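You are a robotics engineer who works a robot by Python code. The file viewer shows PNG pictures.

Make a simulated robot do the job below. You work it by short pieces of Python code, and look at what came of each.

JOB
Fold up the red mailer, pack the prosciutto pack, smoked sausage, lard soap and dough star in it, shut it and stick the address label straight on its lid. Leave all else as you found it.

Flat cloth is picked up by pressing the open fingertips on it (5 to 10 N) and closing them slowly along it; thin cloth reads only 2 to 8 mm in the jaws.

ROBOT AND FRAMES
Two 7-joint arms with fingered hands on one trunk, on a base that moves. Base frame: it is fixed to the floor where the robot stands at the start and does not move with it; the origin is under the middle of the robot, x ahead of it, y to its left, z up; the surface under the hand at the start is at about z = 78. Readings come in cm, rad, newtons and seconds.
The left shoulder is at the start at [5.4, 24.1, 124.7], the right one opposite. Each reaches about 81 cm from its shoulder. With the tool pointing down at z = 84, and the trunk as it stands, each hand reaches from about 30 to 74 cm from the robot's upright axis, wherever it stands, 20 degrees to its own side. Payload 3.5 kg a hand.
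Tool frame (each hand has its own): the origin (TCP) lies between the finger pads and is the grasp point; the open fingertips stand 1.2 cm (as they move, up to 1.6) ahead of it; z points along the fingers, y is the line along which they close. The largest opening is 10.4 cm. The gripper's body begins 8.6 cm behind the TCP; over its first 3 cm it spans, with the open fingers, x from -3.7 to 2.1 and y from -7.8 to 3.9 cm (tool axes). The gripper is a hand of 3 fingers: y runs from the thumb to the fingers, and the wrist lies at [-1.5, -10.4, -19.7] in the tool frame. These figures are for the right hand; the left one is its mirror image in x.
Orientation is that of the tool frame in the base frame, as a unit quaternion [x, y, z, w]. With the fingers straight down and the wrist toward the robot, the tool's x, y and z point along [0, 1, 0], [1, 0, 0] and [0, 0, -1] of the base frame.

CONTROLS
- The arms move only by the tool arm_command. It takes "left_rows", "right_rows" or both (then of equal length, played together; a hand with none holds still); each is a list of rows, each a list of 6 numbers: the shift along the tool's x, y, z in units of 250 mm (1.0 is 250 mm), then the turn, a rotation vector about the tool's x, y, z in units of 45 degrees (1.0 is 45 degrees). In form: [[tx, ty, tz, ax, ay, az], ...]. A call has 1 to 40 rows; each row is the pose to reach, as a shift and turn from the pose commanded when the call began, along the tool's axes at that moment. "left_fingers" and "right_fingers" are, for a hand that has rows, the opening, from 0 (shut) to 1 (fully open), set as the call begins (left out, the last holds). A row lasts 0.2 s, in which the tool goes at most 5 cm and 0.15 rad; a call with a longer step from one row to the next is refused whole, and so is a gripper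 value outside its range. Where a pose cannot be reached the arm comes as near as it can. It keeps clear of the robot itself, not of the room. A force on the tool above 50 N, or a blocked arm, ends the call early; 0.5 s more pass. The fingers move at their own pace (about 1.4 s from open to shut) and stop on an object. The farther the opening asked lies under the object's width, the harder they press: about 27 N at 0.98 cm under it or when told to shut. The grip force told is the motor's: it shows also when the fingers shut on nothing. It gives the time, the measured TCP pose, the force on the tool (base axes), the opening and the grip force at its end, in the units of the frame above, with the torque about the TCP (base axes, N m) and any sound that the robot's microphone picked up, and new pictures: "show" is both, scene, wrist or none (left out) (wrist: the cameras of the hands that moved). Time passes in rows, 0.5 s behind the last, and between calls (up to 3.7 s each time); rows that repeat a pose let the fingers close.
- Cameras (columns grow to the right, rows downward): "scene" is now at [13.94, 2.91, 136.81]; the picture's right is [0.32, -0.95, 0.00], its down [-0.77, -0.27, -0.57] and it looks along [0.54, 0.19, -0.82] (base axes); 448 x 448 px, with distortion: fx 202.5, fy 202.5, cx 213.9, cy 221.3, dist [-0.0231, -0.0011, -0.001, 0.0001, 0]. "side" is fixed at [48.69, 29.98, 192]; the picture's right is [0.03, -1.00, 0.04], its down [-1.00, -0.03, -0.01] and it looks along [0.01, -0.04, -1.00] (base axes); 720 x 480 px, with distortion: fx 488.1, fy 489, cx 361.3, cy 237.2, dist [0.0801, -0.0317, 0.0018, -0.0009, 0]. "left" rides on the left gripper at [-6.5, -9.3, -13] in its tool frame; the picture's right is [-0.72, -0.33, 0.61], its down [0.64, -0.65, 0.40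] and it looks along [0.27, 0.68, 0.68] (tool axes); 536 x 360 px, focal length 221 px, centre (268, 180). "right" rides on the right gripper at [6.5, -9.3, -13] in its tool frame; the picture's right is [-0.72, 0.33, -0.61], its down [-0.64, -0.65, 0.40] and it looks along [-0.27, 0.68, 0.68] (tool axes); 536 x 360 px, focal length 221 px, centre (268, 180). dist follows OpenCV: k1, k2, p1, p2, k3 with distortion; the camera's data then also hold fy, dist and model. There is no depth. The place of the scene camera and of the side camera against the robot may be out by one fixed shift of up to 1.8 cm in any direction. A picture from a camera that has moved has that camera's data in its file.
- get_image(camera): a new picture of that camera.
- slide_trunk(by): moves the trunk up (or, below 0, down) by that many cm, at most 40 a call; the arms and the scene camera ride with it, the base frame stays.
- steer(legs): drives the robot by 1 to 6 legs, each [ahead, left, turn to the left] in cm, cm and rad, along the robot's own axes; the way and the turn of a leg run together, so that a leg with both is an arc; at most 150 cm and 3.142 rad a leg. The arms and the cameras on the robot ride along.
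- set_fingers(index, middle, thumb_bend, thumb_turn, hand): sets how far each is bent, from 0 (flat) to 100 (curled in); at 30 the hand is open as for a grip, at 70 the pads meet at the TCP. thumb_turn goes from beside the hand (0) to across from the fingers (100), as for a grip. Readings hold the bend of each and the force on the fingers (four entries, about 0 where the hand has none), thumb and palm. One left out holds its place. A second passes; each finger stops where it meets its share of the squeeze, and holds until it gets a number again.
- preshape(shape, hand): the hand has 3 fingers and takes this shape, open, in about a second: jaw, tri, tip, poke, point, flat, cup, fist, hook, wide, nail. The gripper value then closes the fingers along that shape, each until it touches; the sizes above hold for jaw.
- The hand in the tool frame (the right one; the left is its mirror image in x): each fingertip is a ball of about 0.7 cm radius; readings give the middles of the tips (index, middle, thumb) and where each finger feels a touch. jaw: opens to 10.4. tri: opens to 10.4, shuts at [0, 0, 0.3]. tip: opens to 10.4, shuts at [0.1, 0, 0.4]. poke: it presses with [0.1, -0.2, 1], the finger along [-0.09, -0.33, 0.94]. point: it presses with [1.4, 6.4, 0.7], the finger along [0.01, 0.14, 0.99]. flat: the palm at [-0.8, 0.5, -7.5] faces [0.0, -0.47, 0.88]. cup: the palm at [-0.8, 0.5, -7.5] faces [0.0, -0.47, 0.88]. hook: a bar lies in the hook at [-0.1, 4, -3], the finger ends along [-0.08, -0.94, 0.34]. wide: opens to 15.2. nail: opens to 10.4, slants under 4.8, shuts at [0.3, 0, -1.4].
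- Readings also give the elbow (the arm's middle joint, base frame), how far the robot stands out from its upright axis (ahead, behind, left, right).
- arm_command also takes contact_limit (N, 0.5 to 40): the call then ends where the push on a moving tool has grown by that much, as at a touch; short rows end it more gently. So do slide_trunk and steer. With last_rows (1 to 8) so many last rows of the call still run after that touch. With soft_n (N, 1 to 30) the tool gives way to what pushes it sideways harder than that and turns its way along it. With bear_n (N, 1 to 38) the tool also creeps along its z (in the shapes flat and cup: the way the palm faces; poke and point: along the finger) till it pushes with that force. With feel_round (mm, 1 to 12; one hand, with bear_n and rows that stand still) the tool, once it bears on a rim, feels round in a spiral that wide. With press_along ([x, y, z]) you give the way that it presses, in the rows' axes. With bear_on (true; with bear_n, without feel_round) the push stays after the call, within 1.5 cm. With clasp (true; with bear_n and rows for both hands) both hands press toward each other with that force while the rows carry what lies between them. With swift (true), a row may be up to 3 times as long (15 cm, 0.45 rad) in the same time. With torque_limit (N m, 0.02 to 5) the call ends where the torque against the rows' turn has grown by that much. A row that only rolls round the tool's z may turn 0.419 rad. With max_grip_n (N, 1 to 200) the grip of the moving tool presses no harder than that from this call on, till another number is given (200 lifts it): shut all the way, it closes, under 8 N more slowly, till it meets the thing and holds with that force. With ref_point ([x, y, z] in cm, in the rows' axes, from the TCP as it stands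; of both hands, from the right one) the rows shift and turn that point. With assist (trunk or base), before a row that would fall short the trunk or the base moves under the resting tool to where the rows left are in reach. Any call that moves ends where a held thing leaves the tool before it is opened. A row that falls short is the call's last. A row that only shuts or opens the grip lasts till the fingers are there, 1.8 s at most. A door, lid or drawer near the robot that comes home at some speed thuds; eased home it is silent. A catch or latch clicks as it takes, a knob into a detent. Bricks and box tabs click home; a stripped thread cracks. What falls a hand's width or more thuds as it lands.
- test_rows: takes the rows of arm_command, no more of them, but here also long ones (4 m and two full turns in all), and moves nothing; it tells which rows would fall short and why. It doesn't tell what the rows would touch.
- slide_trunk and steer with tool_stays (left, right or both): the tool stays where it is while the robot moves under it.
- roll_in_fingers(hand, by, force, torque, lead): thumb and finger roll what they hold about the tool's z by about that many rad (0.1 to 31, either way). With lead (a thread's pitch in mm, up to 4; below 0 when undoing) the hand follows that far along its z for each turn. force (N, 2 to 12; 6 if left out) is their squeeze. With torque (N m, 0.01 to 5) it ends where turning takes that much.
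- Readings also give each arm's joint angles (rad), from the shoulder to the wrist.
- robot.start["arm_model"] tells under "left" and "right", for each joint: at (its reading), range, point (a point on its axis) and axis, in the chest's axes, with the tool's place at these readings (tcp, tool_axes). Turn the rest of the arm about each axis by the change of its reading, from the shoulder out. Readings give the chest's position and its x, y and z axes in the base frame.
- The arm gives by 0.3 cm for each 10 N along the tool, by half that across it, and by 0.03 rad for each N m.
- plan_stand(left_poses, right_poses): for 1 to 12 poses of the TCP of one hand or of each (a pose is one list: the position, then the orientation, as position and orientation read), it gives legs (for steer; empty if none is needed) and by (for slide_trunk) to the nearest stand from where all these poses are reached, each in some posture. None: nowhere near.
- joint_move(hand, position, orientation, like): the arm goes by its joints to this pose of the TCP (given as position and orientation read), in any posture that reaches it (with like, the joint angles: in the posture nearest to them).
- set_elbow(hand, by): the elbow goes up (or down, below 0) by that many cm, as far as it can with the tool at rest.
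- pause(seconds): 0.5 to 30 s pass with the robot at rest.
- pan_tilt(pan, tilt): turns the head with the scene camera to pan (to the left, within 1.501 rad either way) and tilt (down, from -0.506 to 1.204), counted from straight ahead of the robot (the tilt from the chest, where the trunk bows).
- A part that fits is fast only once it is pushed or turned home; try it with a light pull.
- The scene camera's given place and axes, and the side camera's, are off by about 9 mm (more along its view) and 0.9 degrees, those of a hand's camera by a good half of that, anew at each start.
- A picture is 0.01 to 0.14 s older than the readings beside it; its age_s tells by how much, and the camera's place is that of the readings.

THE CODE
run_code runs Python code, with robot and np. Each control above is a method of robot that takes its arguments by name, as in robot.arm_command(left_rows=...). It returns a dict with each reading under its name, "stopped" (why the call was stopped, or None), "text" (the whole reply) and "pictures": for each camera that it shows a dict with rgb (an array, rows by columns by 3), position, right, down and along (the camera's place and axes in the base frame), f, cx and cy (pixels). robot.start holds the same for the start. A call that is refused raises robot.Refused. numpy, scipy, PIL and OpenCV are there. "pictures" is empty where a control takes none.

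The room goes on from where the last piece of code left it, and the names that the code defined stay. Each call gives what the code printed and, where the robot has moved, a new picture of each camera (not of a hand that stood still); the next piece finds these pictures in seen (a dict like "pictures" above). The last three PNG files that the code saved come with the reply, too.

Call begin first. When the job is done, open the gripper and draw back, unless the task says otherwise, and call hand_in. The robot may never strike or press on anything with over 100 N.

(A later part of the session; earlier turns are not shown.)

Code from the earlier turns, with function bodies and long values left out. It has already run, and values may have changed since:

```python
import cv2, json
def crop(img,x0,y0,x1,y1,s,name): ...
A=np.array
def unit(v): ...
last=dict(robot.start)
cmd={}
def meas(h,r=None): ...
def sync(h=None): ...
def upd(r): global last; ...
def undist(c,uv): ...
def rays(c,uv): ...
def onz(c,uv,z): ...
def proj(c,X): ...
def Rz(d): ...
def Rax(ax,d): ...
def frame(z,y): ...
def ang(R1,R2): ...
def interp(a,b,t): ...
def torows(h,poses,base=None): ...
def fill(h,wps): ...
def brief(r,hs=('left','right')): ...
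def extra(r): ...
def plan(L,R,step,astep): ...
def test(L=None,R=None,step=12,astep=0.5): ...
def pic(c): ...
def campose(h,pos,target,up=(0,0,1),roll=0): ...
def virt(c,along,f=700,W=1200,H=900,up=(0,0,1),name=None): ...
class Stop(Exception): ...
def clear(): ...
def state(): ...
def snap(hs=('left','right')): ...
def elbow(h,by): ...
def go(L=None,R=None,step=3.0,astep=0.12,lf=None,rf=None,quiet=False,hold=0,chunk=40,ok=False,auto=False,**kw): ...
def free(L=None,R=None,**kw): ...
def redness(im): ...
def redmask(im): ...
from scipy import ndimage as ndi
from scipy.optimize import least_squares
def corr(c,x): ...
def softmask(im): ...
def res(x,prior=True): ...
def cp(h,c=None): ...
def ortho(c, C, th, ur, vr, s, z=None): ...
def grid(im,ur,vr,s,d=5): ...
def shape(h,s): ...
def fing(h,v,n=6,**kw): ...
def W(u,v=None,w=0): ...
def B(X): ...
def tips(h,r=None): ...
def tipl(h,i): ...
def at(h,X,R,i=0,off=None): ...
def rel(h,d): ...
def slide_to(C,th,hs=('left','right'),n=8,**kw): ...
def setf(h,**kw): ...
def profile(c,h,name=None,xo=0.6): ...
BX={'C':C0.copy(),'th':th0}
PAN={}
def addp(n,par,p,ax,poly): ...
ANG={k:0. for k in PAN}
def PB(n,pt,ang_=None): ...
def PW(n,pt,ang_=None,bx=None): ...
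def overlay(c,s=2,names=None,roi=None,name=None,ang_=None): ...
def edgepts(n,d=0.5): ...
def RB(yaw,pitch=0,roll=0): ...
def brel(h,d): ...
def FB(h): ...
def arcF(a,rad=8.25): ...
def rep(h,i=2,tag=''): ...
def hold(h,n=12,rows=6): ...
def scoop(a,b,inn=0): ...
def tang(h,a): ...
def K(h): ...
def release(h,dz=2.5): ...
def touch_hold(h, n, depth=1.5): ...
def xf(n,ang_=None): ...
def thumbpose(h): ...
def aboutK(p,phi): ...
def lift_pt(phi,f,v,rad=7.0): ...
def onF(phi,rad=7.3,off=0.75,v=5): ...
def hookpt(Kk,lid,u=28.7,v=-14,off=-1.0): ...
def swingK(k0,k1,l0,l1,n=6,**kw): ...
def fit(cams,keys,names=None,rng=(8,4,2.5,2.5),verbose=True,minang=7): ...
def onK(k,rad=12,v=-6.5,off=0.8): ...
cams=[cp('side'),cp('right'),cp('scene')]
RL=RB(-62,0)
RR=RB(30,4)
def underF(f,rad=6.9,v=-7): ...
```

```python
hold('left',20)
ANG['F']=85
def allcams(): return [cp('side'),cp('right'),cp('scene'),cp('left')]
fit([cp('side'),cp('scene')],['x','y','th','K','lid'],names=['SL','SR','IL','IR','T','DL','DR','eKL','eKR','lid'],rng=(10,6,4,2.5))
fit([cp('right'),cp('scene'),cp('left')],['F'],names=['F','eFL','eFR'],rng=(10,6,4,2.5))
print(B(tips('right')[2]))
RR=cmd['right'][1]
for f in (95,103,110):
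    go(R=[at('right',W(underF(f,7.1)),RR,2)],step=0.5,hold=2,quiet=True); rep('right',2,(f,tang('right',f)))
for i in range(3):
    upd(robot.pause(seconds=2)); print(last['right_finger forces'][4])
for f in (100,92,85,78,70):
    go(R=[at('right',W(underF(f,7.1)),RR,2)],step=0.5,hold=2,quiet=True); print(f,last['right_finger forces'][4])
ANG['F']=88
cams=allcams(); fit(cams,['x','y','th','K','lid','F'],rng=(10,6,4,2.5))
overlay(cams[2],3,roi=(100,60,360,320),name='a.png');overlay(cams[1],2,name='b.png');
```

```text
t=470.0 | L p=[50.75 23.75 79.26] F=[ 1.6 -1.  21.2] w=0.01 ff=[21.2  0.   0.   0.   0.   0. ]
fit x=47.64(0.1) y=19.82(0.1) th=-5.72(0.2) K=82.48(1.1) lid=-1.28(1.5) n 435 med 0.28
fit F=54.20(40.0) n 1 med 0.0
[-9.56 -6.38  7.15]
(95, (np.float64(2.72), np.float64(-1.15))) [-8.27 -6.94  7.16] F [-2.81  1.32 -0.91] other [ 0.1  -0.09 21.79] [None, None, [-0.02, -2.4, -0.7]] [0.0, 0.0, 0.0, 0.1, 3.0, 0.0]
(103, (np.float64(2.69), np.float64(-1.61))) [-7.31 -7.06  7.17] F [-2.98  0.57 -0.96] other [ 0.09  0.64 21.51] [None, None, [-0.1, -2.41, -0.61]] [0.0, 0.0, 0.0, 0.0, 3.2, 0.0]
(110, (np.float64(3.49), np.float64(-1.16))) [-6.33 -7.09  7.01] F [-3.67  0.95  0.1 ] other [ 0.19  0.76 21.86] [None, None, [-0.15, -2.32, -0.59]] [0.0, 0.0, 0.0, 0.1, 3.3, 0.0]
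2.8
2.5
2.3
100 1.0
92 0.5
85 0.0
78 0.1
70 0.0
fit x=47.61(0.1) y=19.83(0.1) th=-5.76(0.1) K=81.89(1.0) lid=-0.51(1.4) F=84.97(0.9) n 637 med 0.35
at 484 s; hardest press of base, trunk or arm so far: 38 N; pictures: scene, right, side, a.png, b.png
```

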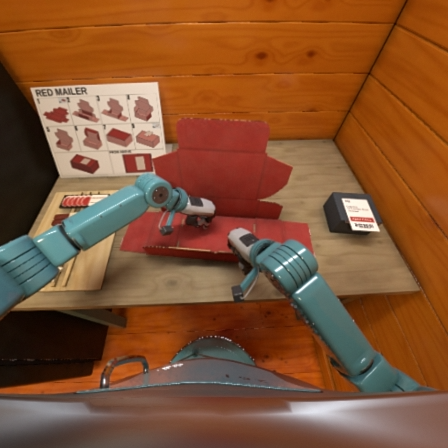

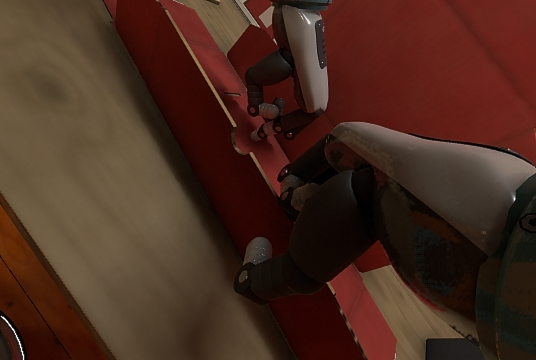

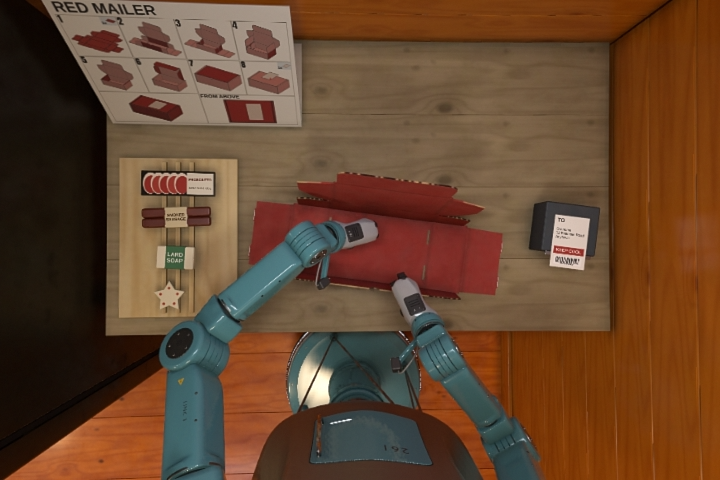

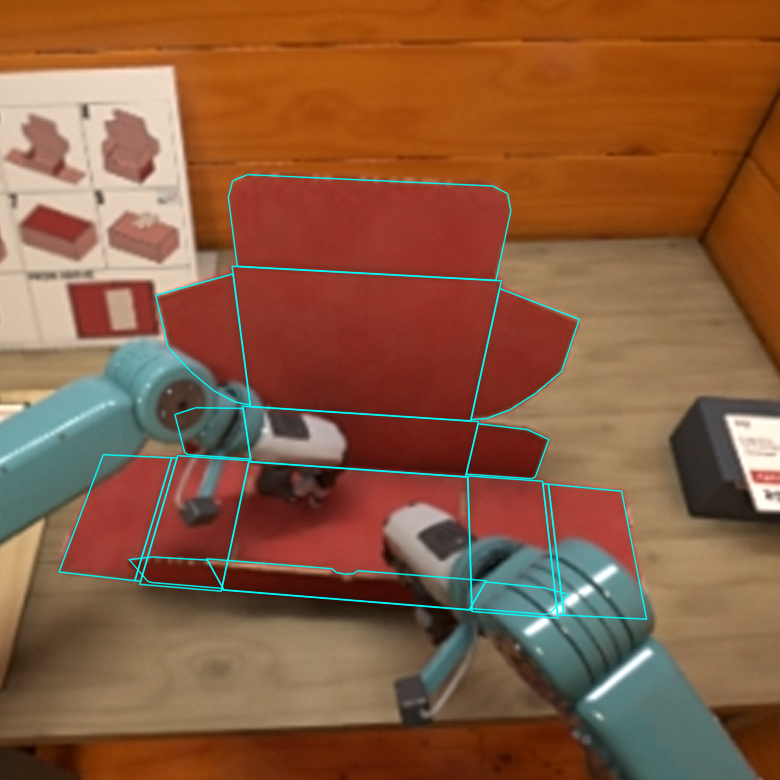

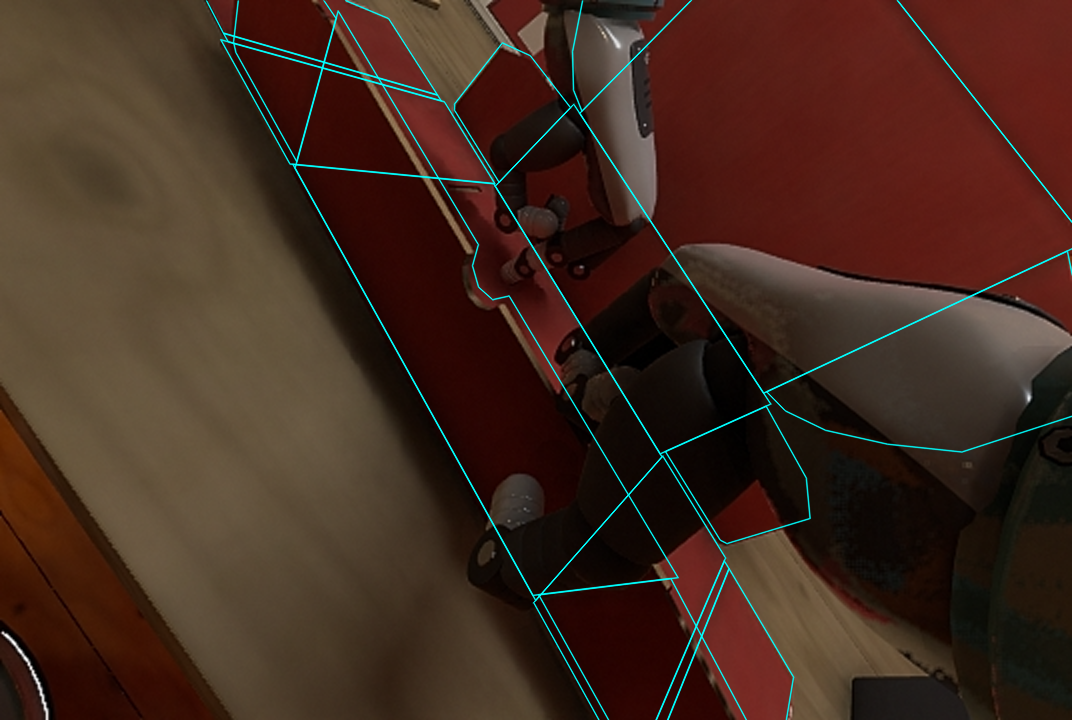

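```python
go(R=[at('right',W(underF(f,7.1)),RR,2) for f in (85,100,113)],step=0.6,hold=2,quiet=True); rep('right',2)
upd(robot.pause(seconds=5))
go(R=[at('right',W(underF(f,7.1)),RR,2) for f in (100,85,70)],step=0.6,hold=2,quiet=True)
go(R=[brel('right',[-1,-1,5])],quiet=True)
free(R=[(W(-10,-19,13),RB(55,5))])
shape('right','flat'); upd(robot.pause(seconds=1.5)); print(last['right_fingertips'])
ANG['F']=88
cams=allcams(); fit(cams,['x','y','th','K','lid','F'],rng=(10,6,4,2.5))
overlay(cams[0],5,roi=(240,160,510,320),name='a.png');overlay(cams[1],2,name='b.png'); state()
```

```text
[-6.04 -7.04  6.96] F [-2.4   0.26  0.34] other [-0.46  0.29 21.72] [None, None, [-0.13, -2.39, -0.68]] [0.0, 0.1, 0.0, 0.0, 2.5, 0.1]
t=497.6 | R p=[35.85  1.74 91.06] F=[-0.1  0.1  0.3] w=3.39 ff=[0.1 0.  0.  0.  0.1 0. ] ERR 0.34/0.005
right flat bend [4.0, 6.0, 34.0, 21.0] tips [[1.21, 9.38, -2.11], [-1.1, 9.89, -1.27], [4.8, 5.09, -4.53]] w 9.59
[[1.21, 9.64, -2.48], [-1.17, 10.62, -1.95], [4.12, 5.77, -4.67]]
fit x=47.66(0.0) y=19.79(0.0) th=-5.76(0.1) K=82.31(1.1) lid=-1.09(1.5) F=86.28(0.7) n 863 med 0.32
left [50.79 23.83 79.36] z [ 0.01 -0.02 -1.  ] y [ 0.35 -0.94  0.02] elb [28.38, 54.05, 101.61] q [0.89, 0.339, -1.082, 1.358, 1.103, -0.932, -0.478] poke 0.01
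right [35.83  1.88 91.21] z [ 0.06  0.07 -1.  ] y [0.65 0.76 0.09] elb [7.36, -22.34, 99.14] q [0.009, 0.747, -0.066, 2.423, 0.984, -1.314, -0.192] flat 9.59
clear [20.08  6.22] chest [4.83, 22.06, 121.81]
at 500 s; hardest press of base, trunk or arm so far: 38 N; pictures: scene, right, side, a.png, b.png
```

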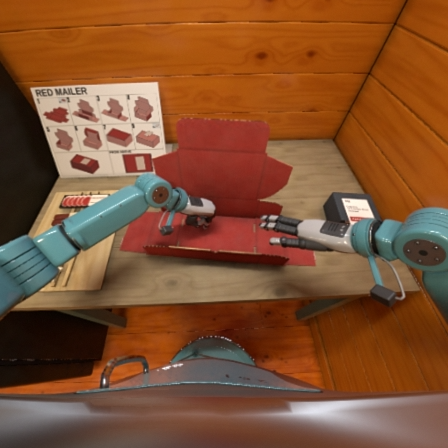

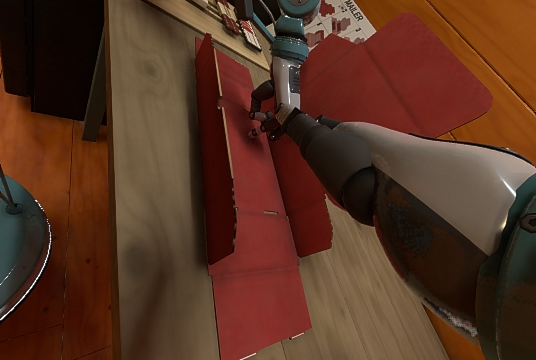

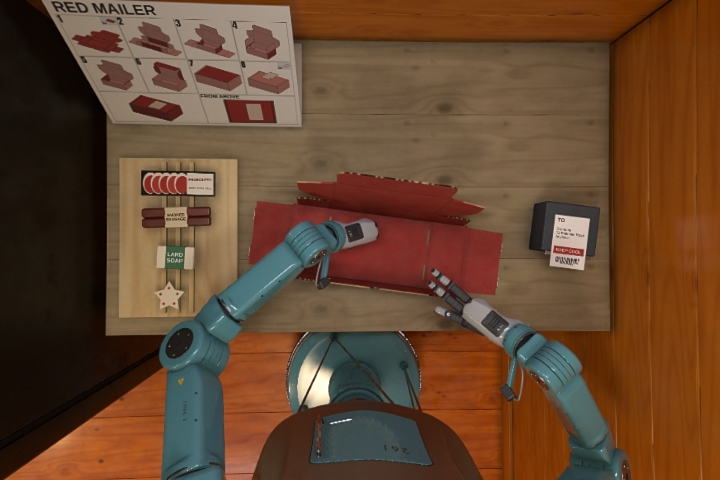

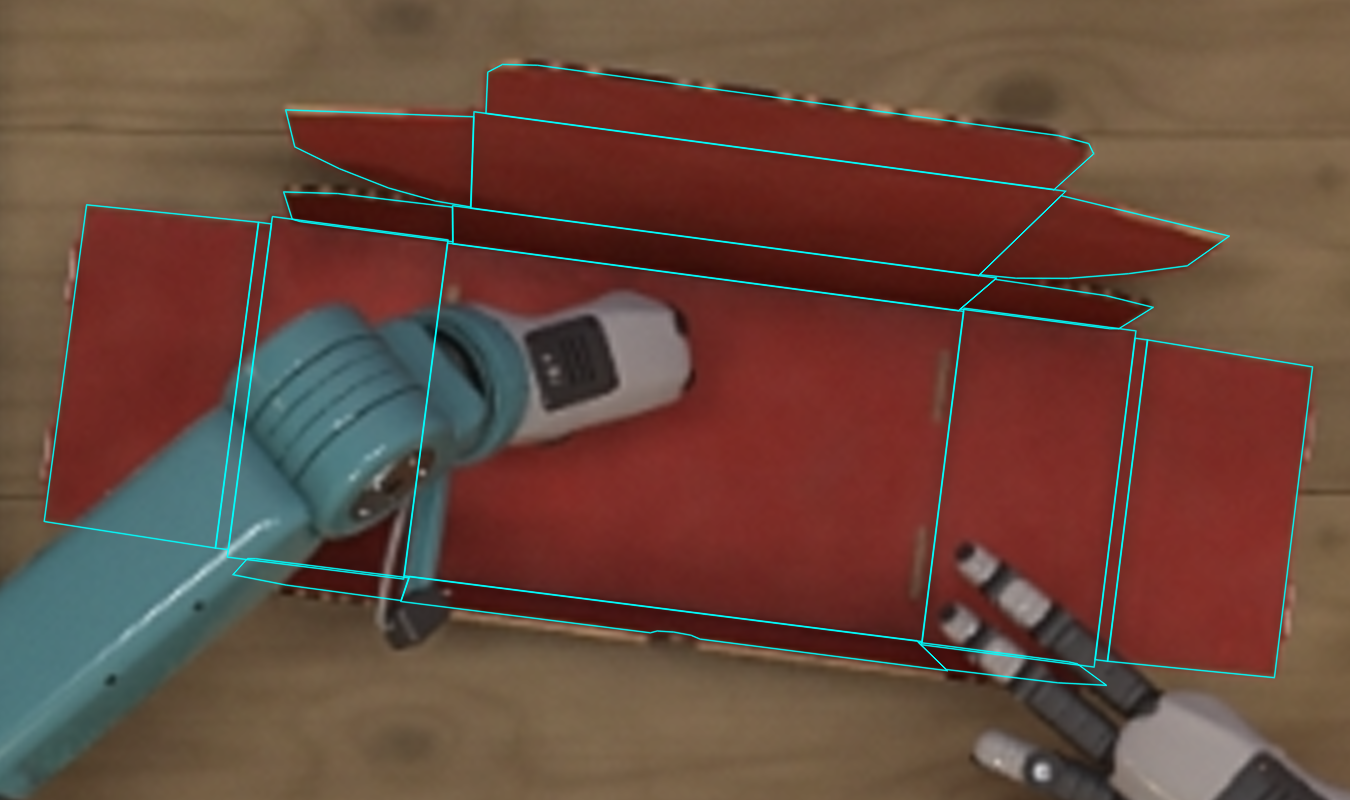

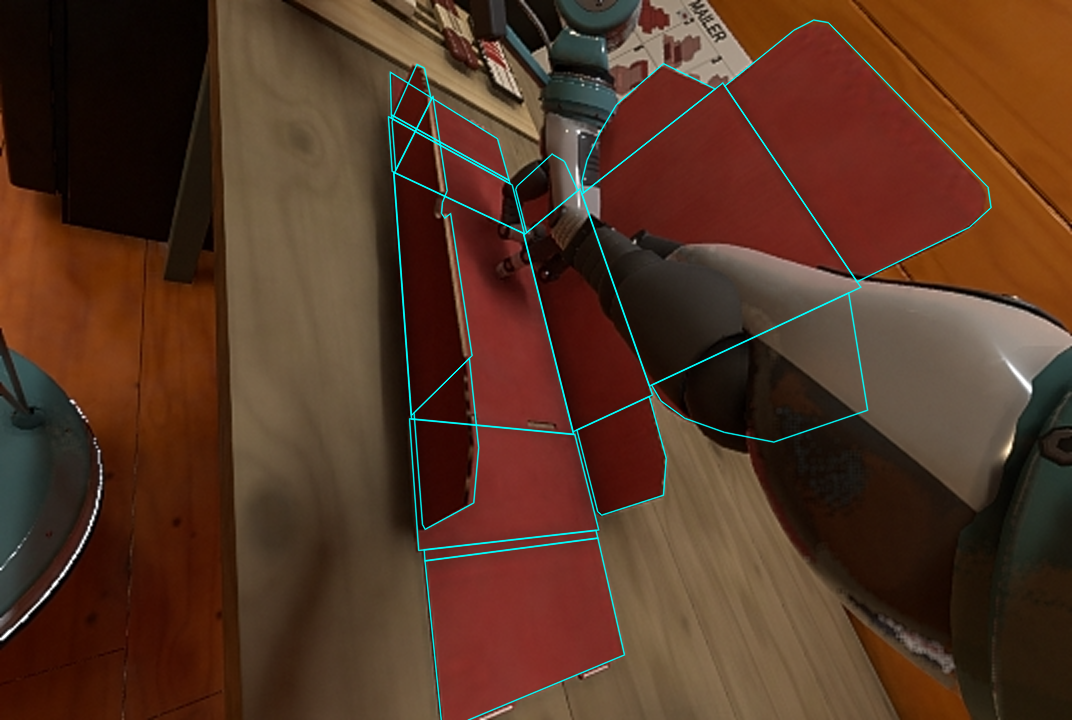

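```python
def earpt(n,e,rad=5.7,w=3.3,off=-0.85):
    a=dict(ANG); a[n]=e
    s=1 if n[2]=='L' else -1; f=-1 if n[1]=='F' else 1
    a[n[1]]=89
    return PB(n,[f*(7.85+w),s*(12.05+rad),off],a)
def earpose(h,n,e,y0,y1,**kw):
    t=np.clip(e/118,0,1); return at(h,W(earpt(n,e,**kw)),RB(y0+(y1-y0)*t,0),1)
p=earpt('eFR',-20); print(p,earpt('eFR',118))
test(R=[at('right',W(p+[0,0,9]),RB(48),1)]+[earpose('right','eFR',e,48,92) for e in (-20,0,30,60,90,118)])
free(R=[at('right',W(p+[0,0,9]),RB(48),1),earpose('right','eFR',-20,48,92)]); state()
for e0,e1 in ((-20,20),(20,60),(60,95),(95,118)):
    free(R=[earpose('right','eFR',e,48,92) for e in np.linspace(e0,e1,5)[1:]],step=0.7,astep=0.06,hold=2,quiet=True,chunk=40); rep('right',1,e1)
upd(robot.pause(seconds=4)); rep('right',1)
```

```text
[-10.66 -17.12   3.25] [ -2.48 -10.12   3.39]
right hand would fall short: row 1 (row 1: joint 4 at its end (1 is at the shoulder); short by 6.3 cm and 0.087 rad; another posture of the arm reaches the last pose; with assist the robot looks for a place from which the rows are in reach)
right fingertips at the last pose, as now bent (base frame): [[41.8, 9.1, 82.3], [44.2, 9.9, 81.7], [38.7, 5.3, 84.5]]
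t=500.9 | R p=[32.22  0.04 89.96] F=[-0.3  0.4  0.1] w=9.59 ff=[0.1 0.  0.1 0.  0.  0. ] ERR 3.61/0.053
   > right hand out of reach, approached as far as the arm can: row 2 (row 2: joint 4 at its end (1 is at the shoulder); short by 0.9 cm and 0.017 rad)
Traceback (most recent call last):
  File "code56", line 11, in <module>
    free(R=[at('right',W(p+[0,0,9]),RB(48),1),earpose('right','eFR',-20,48,92)]); state()
    ~~~~^^^^^^^^^^^^^^^^^^^^^^^^^^^^^^^^^^^^^^^^^^^^^^^^^^^^^^^^^^^^^^^^^^^^^^^^
  File "code11", line 36, in free
    return go(L=L,R=R,**kw)
  File "code11", line 26, in go
    if bad and not ok: raise Stop('fell short')
                       ^^^^^^^^^^^^^^^^^^^^^^^^
Stop: fell short
at 501 s; hardest press of base, trunk or arm so far: 38 N; pictures: scene, right, side
```

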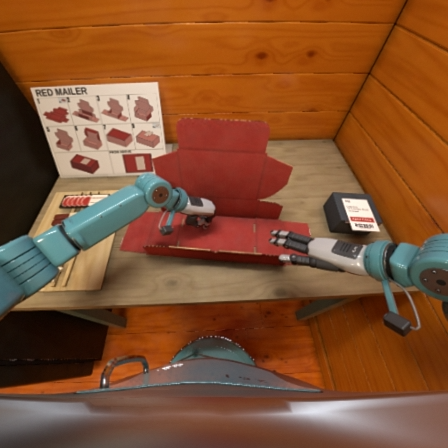

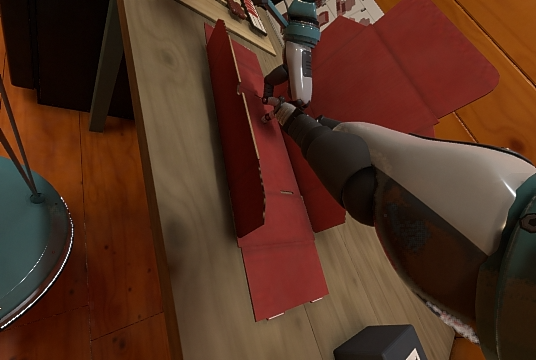

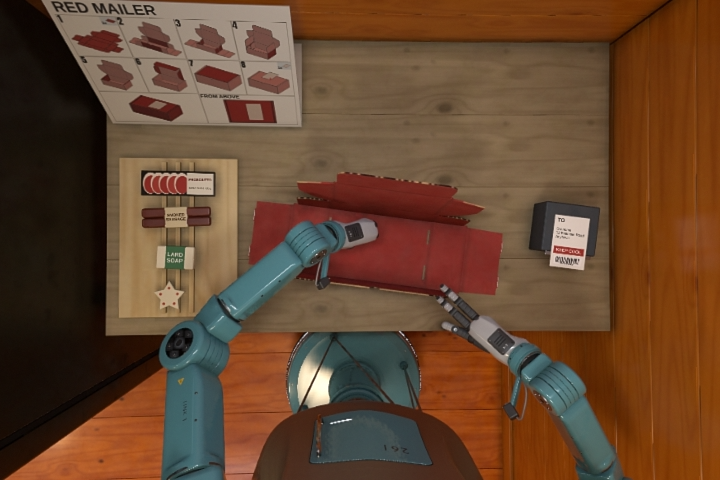

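```python
def reach(L=None,R=None,verbose=False):
    out=plan(L,R,12,0.5)
    r=robot.test_rows(**{h+'_rows':torows(h,out[h]) for h in out})
    okk='every row is in reach' in r['text']
    if verbose or not okk: print(r['text'].split('\n')[0][:400])
    return okk
def chk(L=None,R=None):
    if not reach(L,R): raise Stop('not in reach')
Y0,Y1=68,92
p=earpt('eFR',-18)
wp=[at('right',W(-7,-19,11),RB(Y0),1),at('right',W(p+[0,-1,6.5]),RB(Y0),1),earpose('right','eFR',-18,Y0,Y1)]
chk(R=wp+[earpose('right','eFR',e,Y0,Y1) for e in (0,30,60,90,118)])
free(R=wp,step=2); state()
for e0,e1 in ((-18,20),(20,60),(60,95),(95,118)):
    free(R=[earpose('right','eFR',e,Y0,Y1) for e in np.linspace(e0,e1,5)[1:]],step=0.7,astep=0.06,hold=2,quiet=True,chunk=40); rep('right',1,e1)
upd(robot.pause(seconds=4)); rep('right',1)
```

```text
right elbow [2.53, -22.77, 100.21] [20.08  5.82] None
t=505.8 | R p=[29.53 -5.35 79.83] F=[ 0.4 -0.7  0.2] w=9.59 ff=[0.  0.  0.1 0.1 0.  0. ]
left [50.79 23.83 79.36] z [ 0.01 -0.02 -1.  ] y [ 0.35 -0.94  0.02] elb [28.38, 54.05, 101.61] q [0.892, 0.339, -1.082, 1.361, 1.101, -0.934, -0.476] poke 0.01
right [29.53 -5.35 79.83] z [ 0.  0. -1.] y [0.46 0.89 0.  ] elb [-1.58, -20.72, 99.0] q [-0.361, 0.651, 0.152, 2.178, 1.141, -1.239, -0.895] flat 9.59
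clear [20.08  8.32] chest [4.78, 22.07, 121.63]
20 [ -7.17 -17.68   3.37] F [-0.79 -0.23 -0.63] other [-0.4   0.63 22.2 ] [None, [-1.38, 11.39, -1.76], None] [0.1, 1.2, 0.1, 0.0, 0.0, 0.1]
60 [ -3.4  -15.77   3.34] F [-0.52 -1.02 -0.04] other [-0.23  0.72 22.04] [None, [-1.54, 11.34, -1.9], None] [0.0, 1.0, 0.0, 0.0, 0.0, 0.0]
95 [ -2.2  -12.45   4.16] F [-0.16 -0.86 -0.21] other [-0.11  0.52 21.98] [None, [-0.57, 11.53, -2.4], None] [0.1, 0.9, 0.0, 0.0, 0.0, 0.0]
118 [ -2.46 -10.41   2.68] F [ 0.15 -1.09  0.1 ] other [-0.39  0.36 22.12] [None, [-0.69, 11.28, -1.73], None] [0.0, 0.9, 0.0, 0.0, 0.0, 0.0]
 [ -2.46 -10.34   2.77] F [ 0.35 -0.65 -0.07] other [-0.22  0.47 22.03] [None, [-0.64, 11.39, -1.79], None] [0.0, 0.7, 0.0, 0.1, 0.1, 0.1]
at 519 s; hardest press of base, trunk or arm so far: 38 N; pictures: scene, right, side
```

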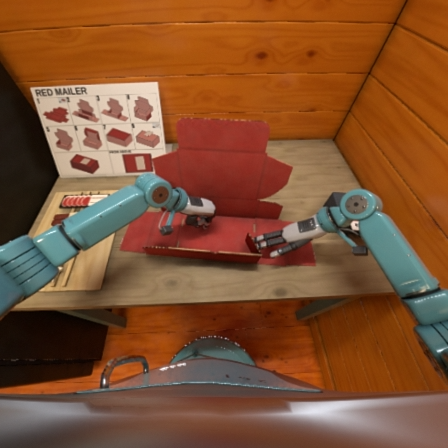

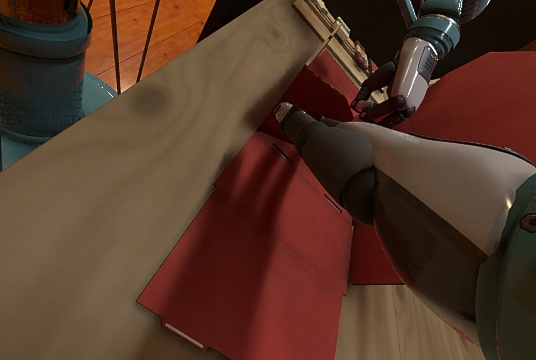

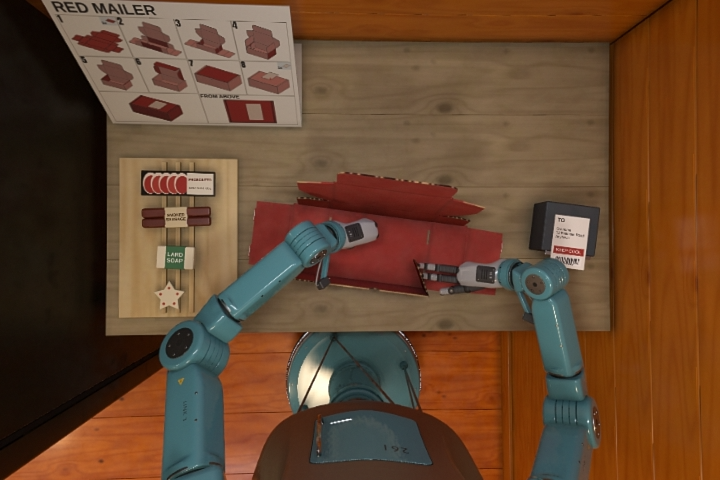

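```python
FLAT={'right':A([-1.15,10.6,-1.95]),'left':A([1.15,10.6,-1.95])}
def fl(h,X,R): return at(h,W(X),R,off=FLAT[h])
def earpose(h,n,e,y0,y1,**kw):
    t=np.clip(e/118,0,1); return fl(h,earpt(n,e,**kw),RB(y0+(y1-y0)*t,0))
free(R=[fl('right',[-2.2,-15,3.5],RB(90)),fl('right',[0,-21.5,5],RB(85))],step=1.5)
ANG['eFR']=95
cams=allcams(); fit(cams,['x','y','th','K','lid','F','eFR'],rng=(10,6,4,2.5))
overlay(cams[0],5,roi=(240,160,510,320),name='a.png')
Y0,Y1=92,92
wp=[fl('right',[11.5,-21.5,5],RB(88)),fl('right',[11.5,-17.3,3.5],RB(Y0))]
chk(R=wp+[earpose('right','eKR',e,Y0,Y1) for e in (0,30,60,90,118)])
free(R=wp,step=2); state()
```

```text
t=521.8 | R p=[ 42.14 -11.87  81.54] F=[0.8 1.  0.3] w=9.59 ff=[0.  0.1 0.1 0.  0.1 0. ] ERR 0.31/0.007
fit x=47.63(0.1) y=19.79(0.1) th=-5.65(0.1) K=81.59(0.9) lid=-0.02(1.3) F=84.10(0.8) eFR=87.04(4.1) n 769 med 0.39
t=525.9 | R p=[55.34 -9.72 80.03] F=[ -1.  -12.5  -0.4] w=0.00 ff=[13.   0.1  0.1  0.1  0.   0.1] ERR 0.70/0.006
left [50.76 23.95 79.28] z [ 0.01 -0.01 -1.  ] y [ 0.35 -0.94  0.01] elb [28.29, 53.78, 101.48] q [0.892, 0.342, -1.082, 1.358, 1.1, -0.937, -0.478] poke 0.01
right [55.34 -9.72 80.03] z [-0.  0. -1.] y [0.06 1.   0.  ] elb [29.68, -13.95, 105.46] q [0.983, 0.45, -0.377, 0.611, 1.223, -1.532, -1.73] flat 0.0
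clear [20.08 10.12] chest [4.79, 22.02, 121.8]
at 526 s; hardest press of base, trunk or arm so far: 38 N; pictures: scene, right, side, a.png
```

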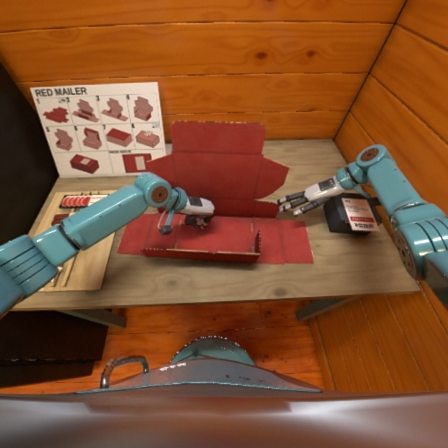

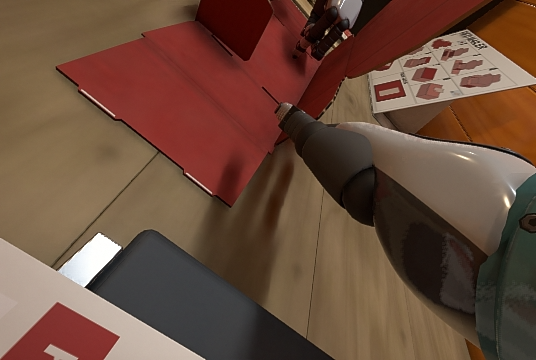

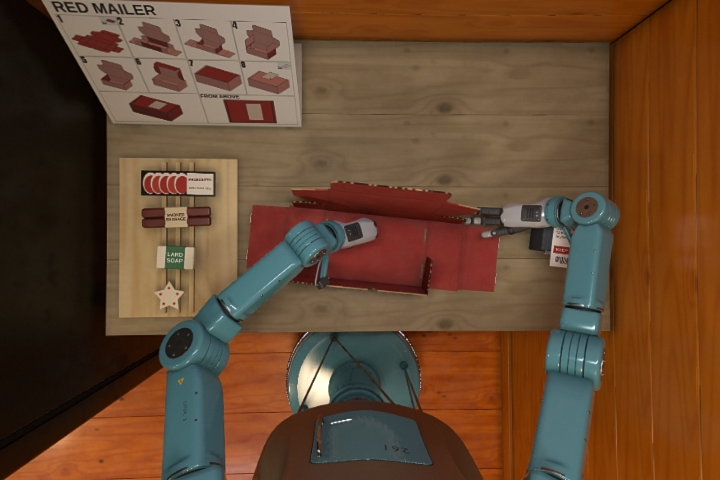

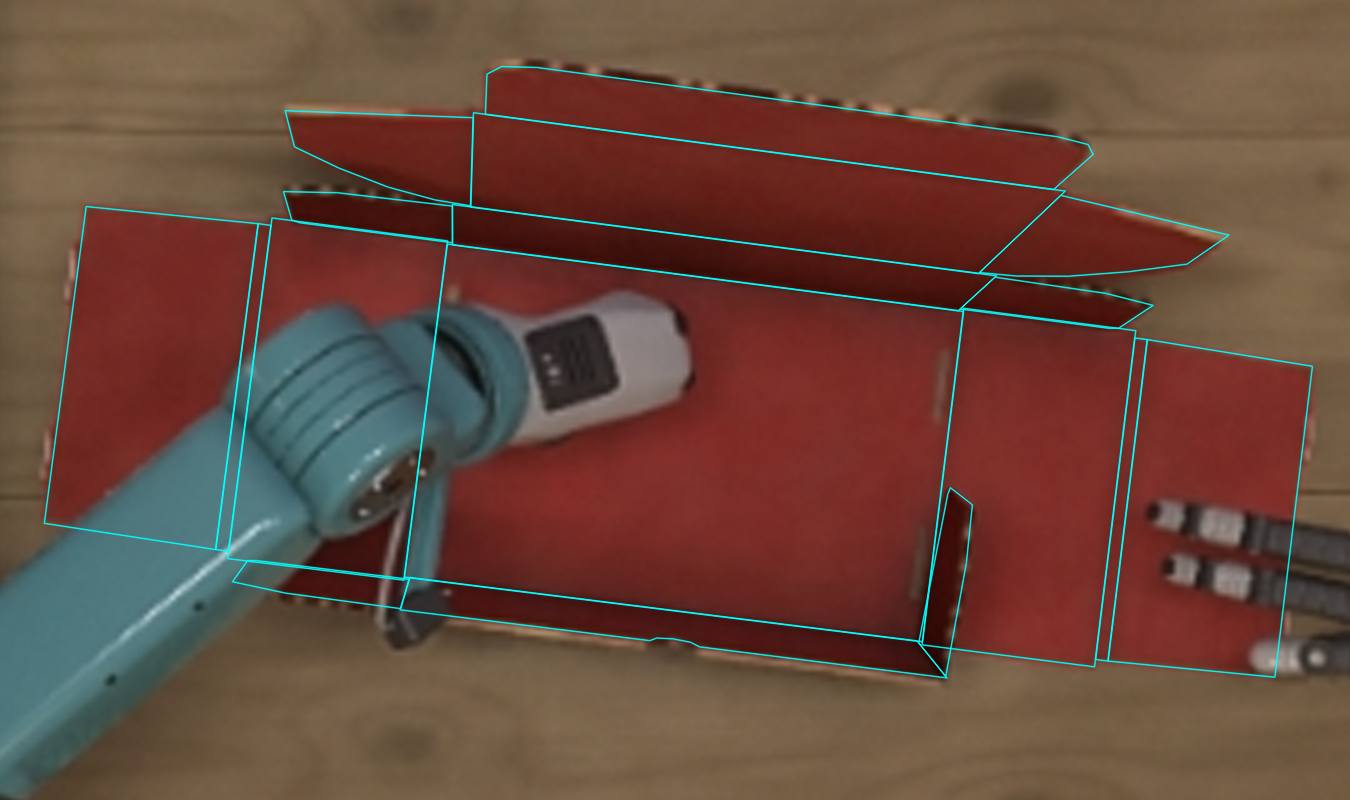

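```python
go(R=[brel('right',[0,-3.5,0.7])],step=1,hold=2)
print(last['left_force'],last['right_fingertips'])
cams=allcams(); fit(cams,['x','y','th','K','lid','F','eFR','eKR'],rng=(10,6,4,2.5))
print(PB('eKR',[11.3,-19.55,0]))
wp=[fl('right',[13.3,-21,4.5],RB(88)),fl('right',[13.3,-16.3,3.5],RB(90))]
chk(R=wp)
```

```text
t=527.6 | R p=[ 55.17 -12.48  80.64] F=[ 0.2  0.1 -0.6] w=0.00 ff=[0.  0.  0.  0.1 0.  0. ]
[1.0, 5.3, 22.2] [[1.11, 9.08, -1.94], [-1.08, 10.61, -1.99], [4.11, 5.6, -4.67]]
fit x=47.61(0.1) y=20.53(0.1) th=-3.86(0.1) K=85.11(0.6) lid=-1.31(0.9) F=85.09(0.5) eFR=80.79(3.7) eKR=-0.51(1.1) n 742 med 0.44
[  8.21 -19.55   3.43]
right hand would fall short: row 1 (row 1: the arm is stretched; short by 0.7 cm and 0.017 rad; another posture of the arm reaches the last pose; with assist the robot looks for a place from which the rows are in reach)
Traceback (most recent call last):
  File "code59", line 7, in <module>
    chk(R=wp)
    ~~~^^^^^^
  File "code57", line 9, in chk
    if not reach(L,R): raise Stop('not in reach')
                       ^^^^^^^^^^^^^^^^^^^^^^^^^^
Stop: not in reach
at 528 s; hardest press of base, trunk or arm so far: 38 N; pictures: scene, right, side
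```

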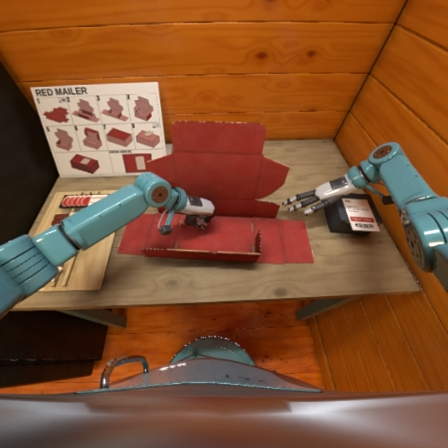

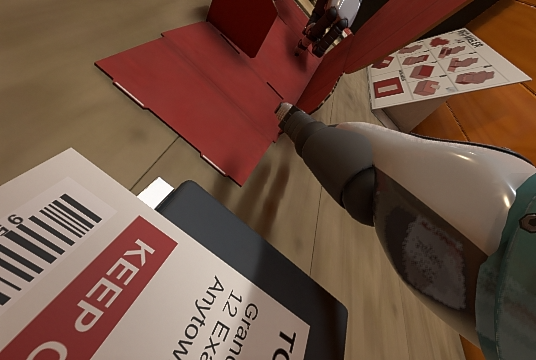

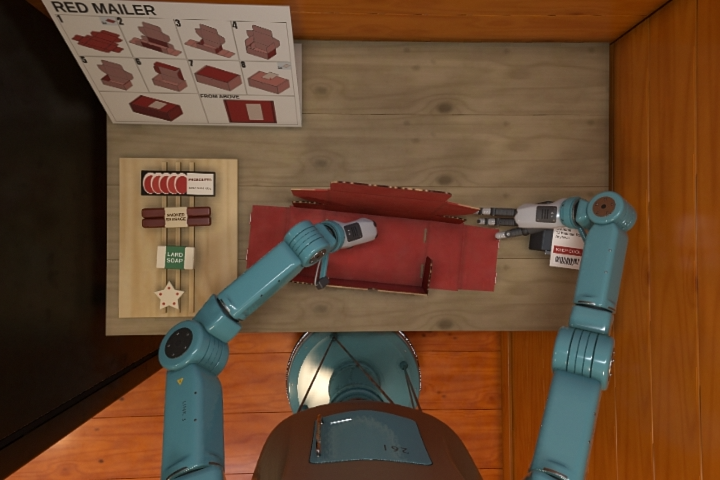

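```python
FL2={'right':A([[1.12,9.3,-2.1],[-1.15,10.6,-1.95]]),'left':A([[-1.12,9.3,-2.1],[1.15,10.6,-1.95]])}
def panpose(h,n,pt,a,R,gap=0.85,side=-1):
    # both fingertips on one side of panel n; their middle over the panel point pt; the nearer one at 'gap'
    Rn=Rz(BX['th'])@xf(n,a)[0]; nn=Rn[:,2]*side
    T=FL2[h]@R.T; m=T.mean(0); d=((T-m)@nn).min()
    return (PW(n,pt,a)+nn*(gap-d)-m,R)
def earpose(h,n,e,y0,y1,rad=5.4,w=3.3,wall=88):
    a=dict(ANG); a[n]=e; a[n[1]]=wall
    s=1 if n[2]=='L' else -1; f=-1 if n[1]=='F' else 1
    t=np.clip(e/118,0,1)
    return panpose(h,n,[f*(7.85+w),s*(12.05+rad),0],a,RB(y0+(y1-y0)*t,0))
Y0,Y1=83,95
wp=[fl('right',[12.4,-21,4.5],RB(Y0)),fl('right',[12.4,-17,3.4],RB(Y0))]
chk(R=wp+[earpose('right','eKR',e,Y0,Y1) for e in (0,30,60,90,128)])
go(R=wp,step=1,hold=1,contact_limit=3); rep('right',1)
if not last['stopped']:
  for e0,e1 in ((-10,20),(20,60),(60,95),(95,128)):
    free(R=[earpose('right','eKR',e,Y0,Y1) for e in np.linspace(e0,e1,5)[1:]],step=0.7,astep=0.06,hold=2,quiet=True,chunk=40); rep('right',1,e1)
    if max(last['right_finger forces'])>4: break
  upd(robot.pause(seconds=4)); rep('right',1)
```

```text
t=530.3 | R p=[55.77 -7.53 79.81] F=[-0.9 -0.9  0.4] w=0.00 ff=[0.  0.1 0.  0.1 0.1 0. ]
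 [ 12.39 -17.04   3.49] F [-0.14 -0.05 -0.17] other [ 0.23  6.06 22.43] None [0.0, 0.1, 0.0, 0.1, 0.1, 0.0]
20 [  8.87 -17.33   3.36] F [ 1.34 -0.81 -0.46] other [ 0.06  6.11 23.  ] [[1.76, 10.34, -2.69], None, None] [1.6, 0.1, 0.0, 0.1, 0.0, 0.1]
60 [  5.12 -15.25   3.63] F [ 5.77 -7.06  1.72] other [-6.7   4.44 22.57] [[1.8, 10.13, -2.1], None, None] [8.7, 0.0, 0.1, 0.1, 0.0, 0.0]
 [  5.09 -15.15   3.73] F [ 5.27 -5.02  0.26] other [-6.9   4.14 22.68] [[1.65, 10.39, -2.4], None, None] [6.4, 0.0, 0.1, 0.1, 0.0, 0.1]
at 539 s; hardest press of base, trunk or arm so far: 38 N; pictures: scene, right, left, side
```

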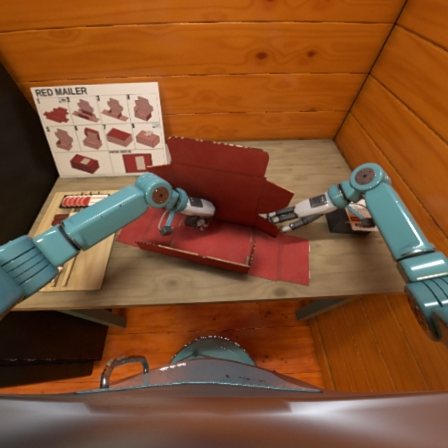

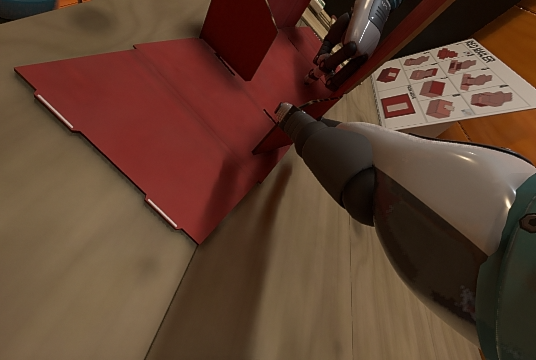

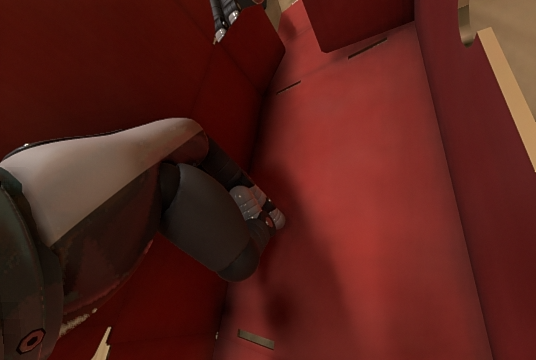

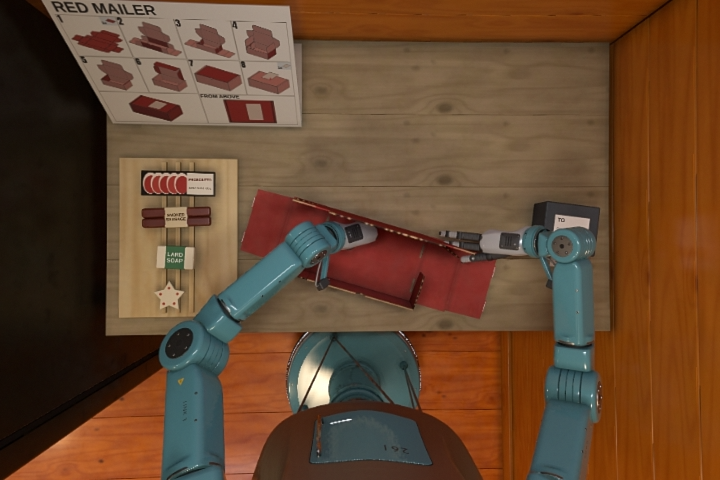

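```python
c=cp('right'); crop(c['rgb'],170,20,370,220,5,'b.png')
go(R=[brel('right',[2.5,-2,0]),brel('right',[4,-5,1])],step=0.7,hold=2)
BX['th']=-17; BX['C'][:2]=[46.6,21.5]; ANG['K']=95; ANG['eKR']=15
cams=allcams(); fit([cams[0],cams[2]],['x','y','th'],names=['SL','SR','IL','IR'],rng=(16,10,6,4,2.5))
fit(cams,['x','y','th','K','lid','F','eFR','eKR'],rng=(10,6,4,2.5))
overlay(cams[0],5,roi=(235,160,510,330),name='a.png'); overlay(cams[1],2,name='c.png');
```

```text
t=541.8 | R p=[ 53.06 -10.42  80.97] F=[-0.4 -0.8  0. ] w=0.00 ff=[0.  0.  0.1 0.  0.  0. ]
fit x=46.24(0.1) y=21.44(0.1) th=-14.57(0.2) n 253 med 0.26
fit x=46.28(0.0) y=21.43(0.0) th=-14.52(0.1) K=93.12(0.7) lid=2.36(1.1) F=84.91(0.3) eFR=109.17(40.0) eKR=17.46(5.2) n 724 med 0.46
at 542 s; hardest press of base, trunk or arm so far: 38 N; pictures: scene, right, side, b.png, a.png, c.png
```

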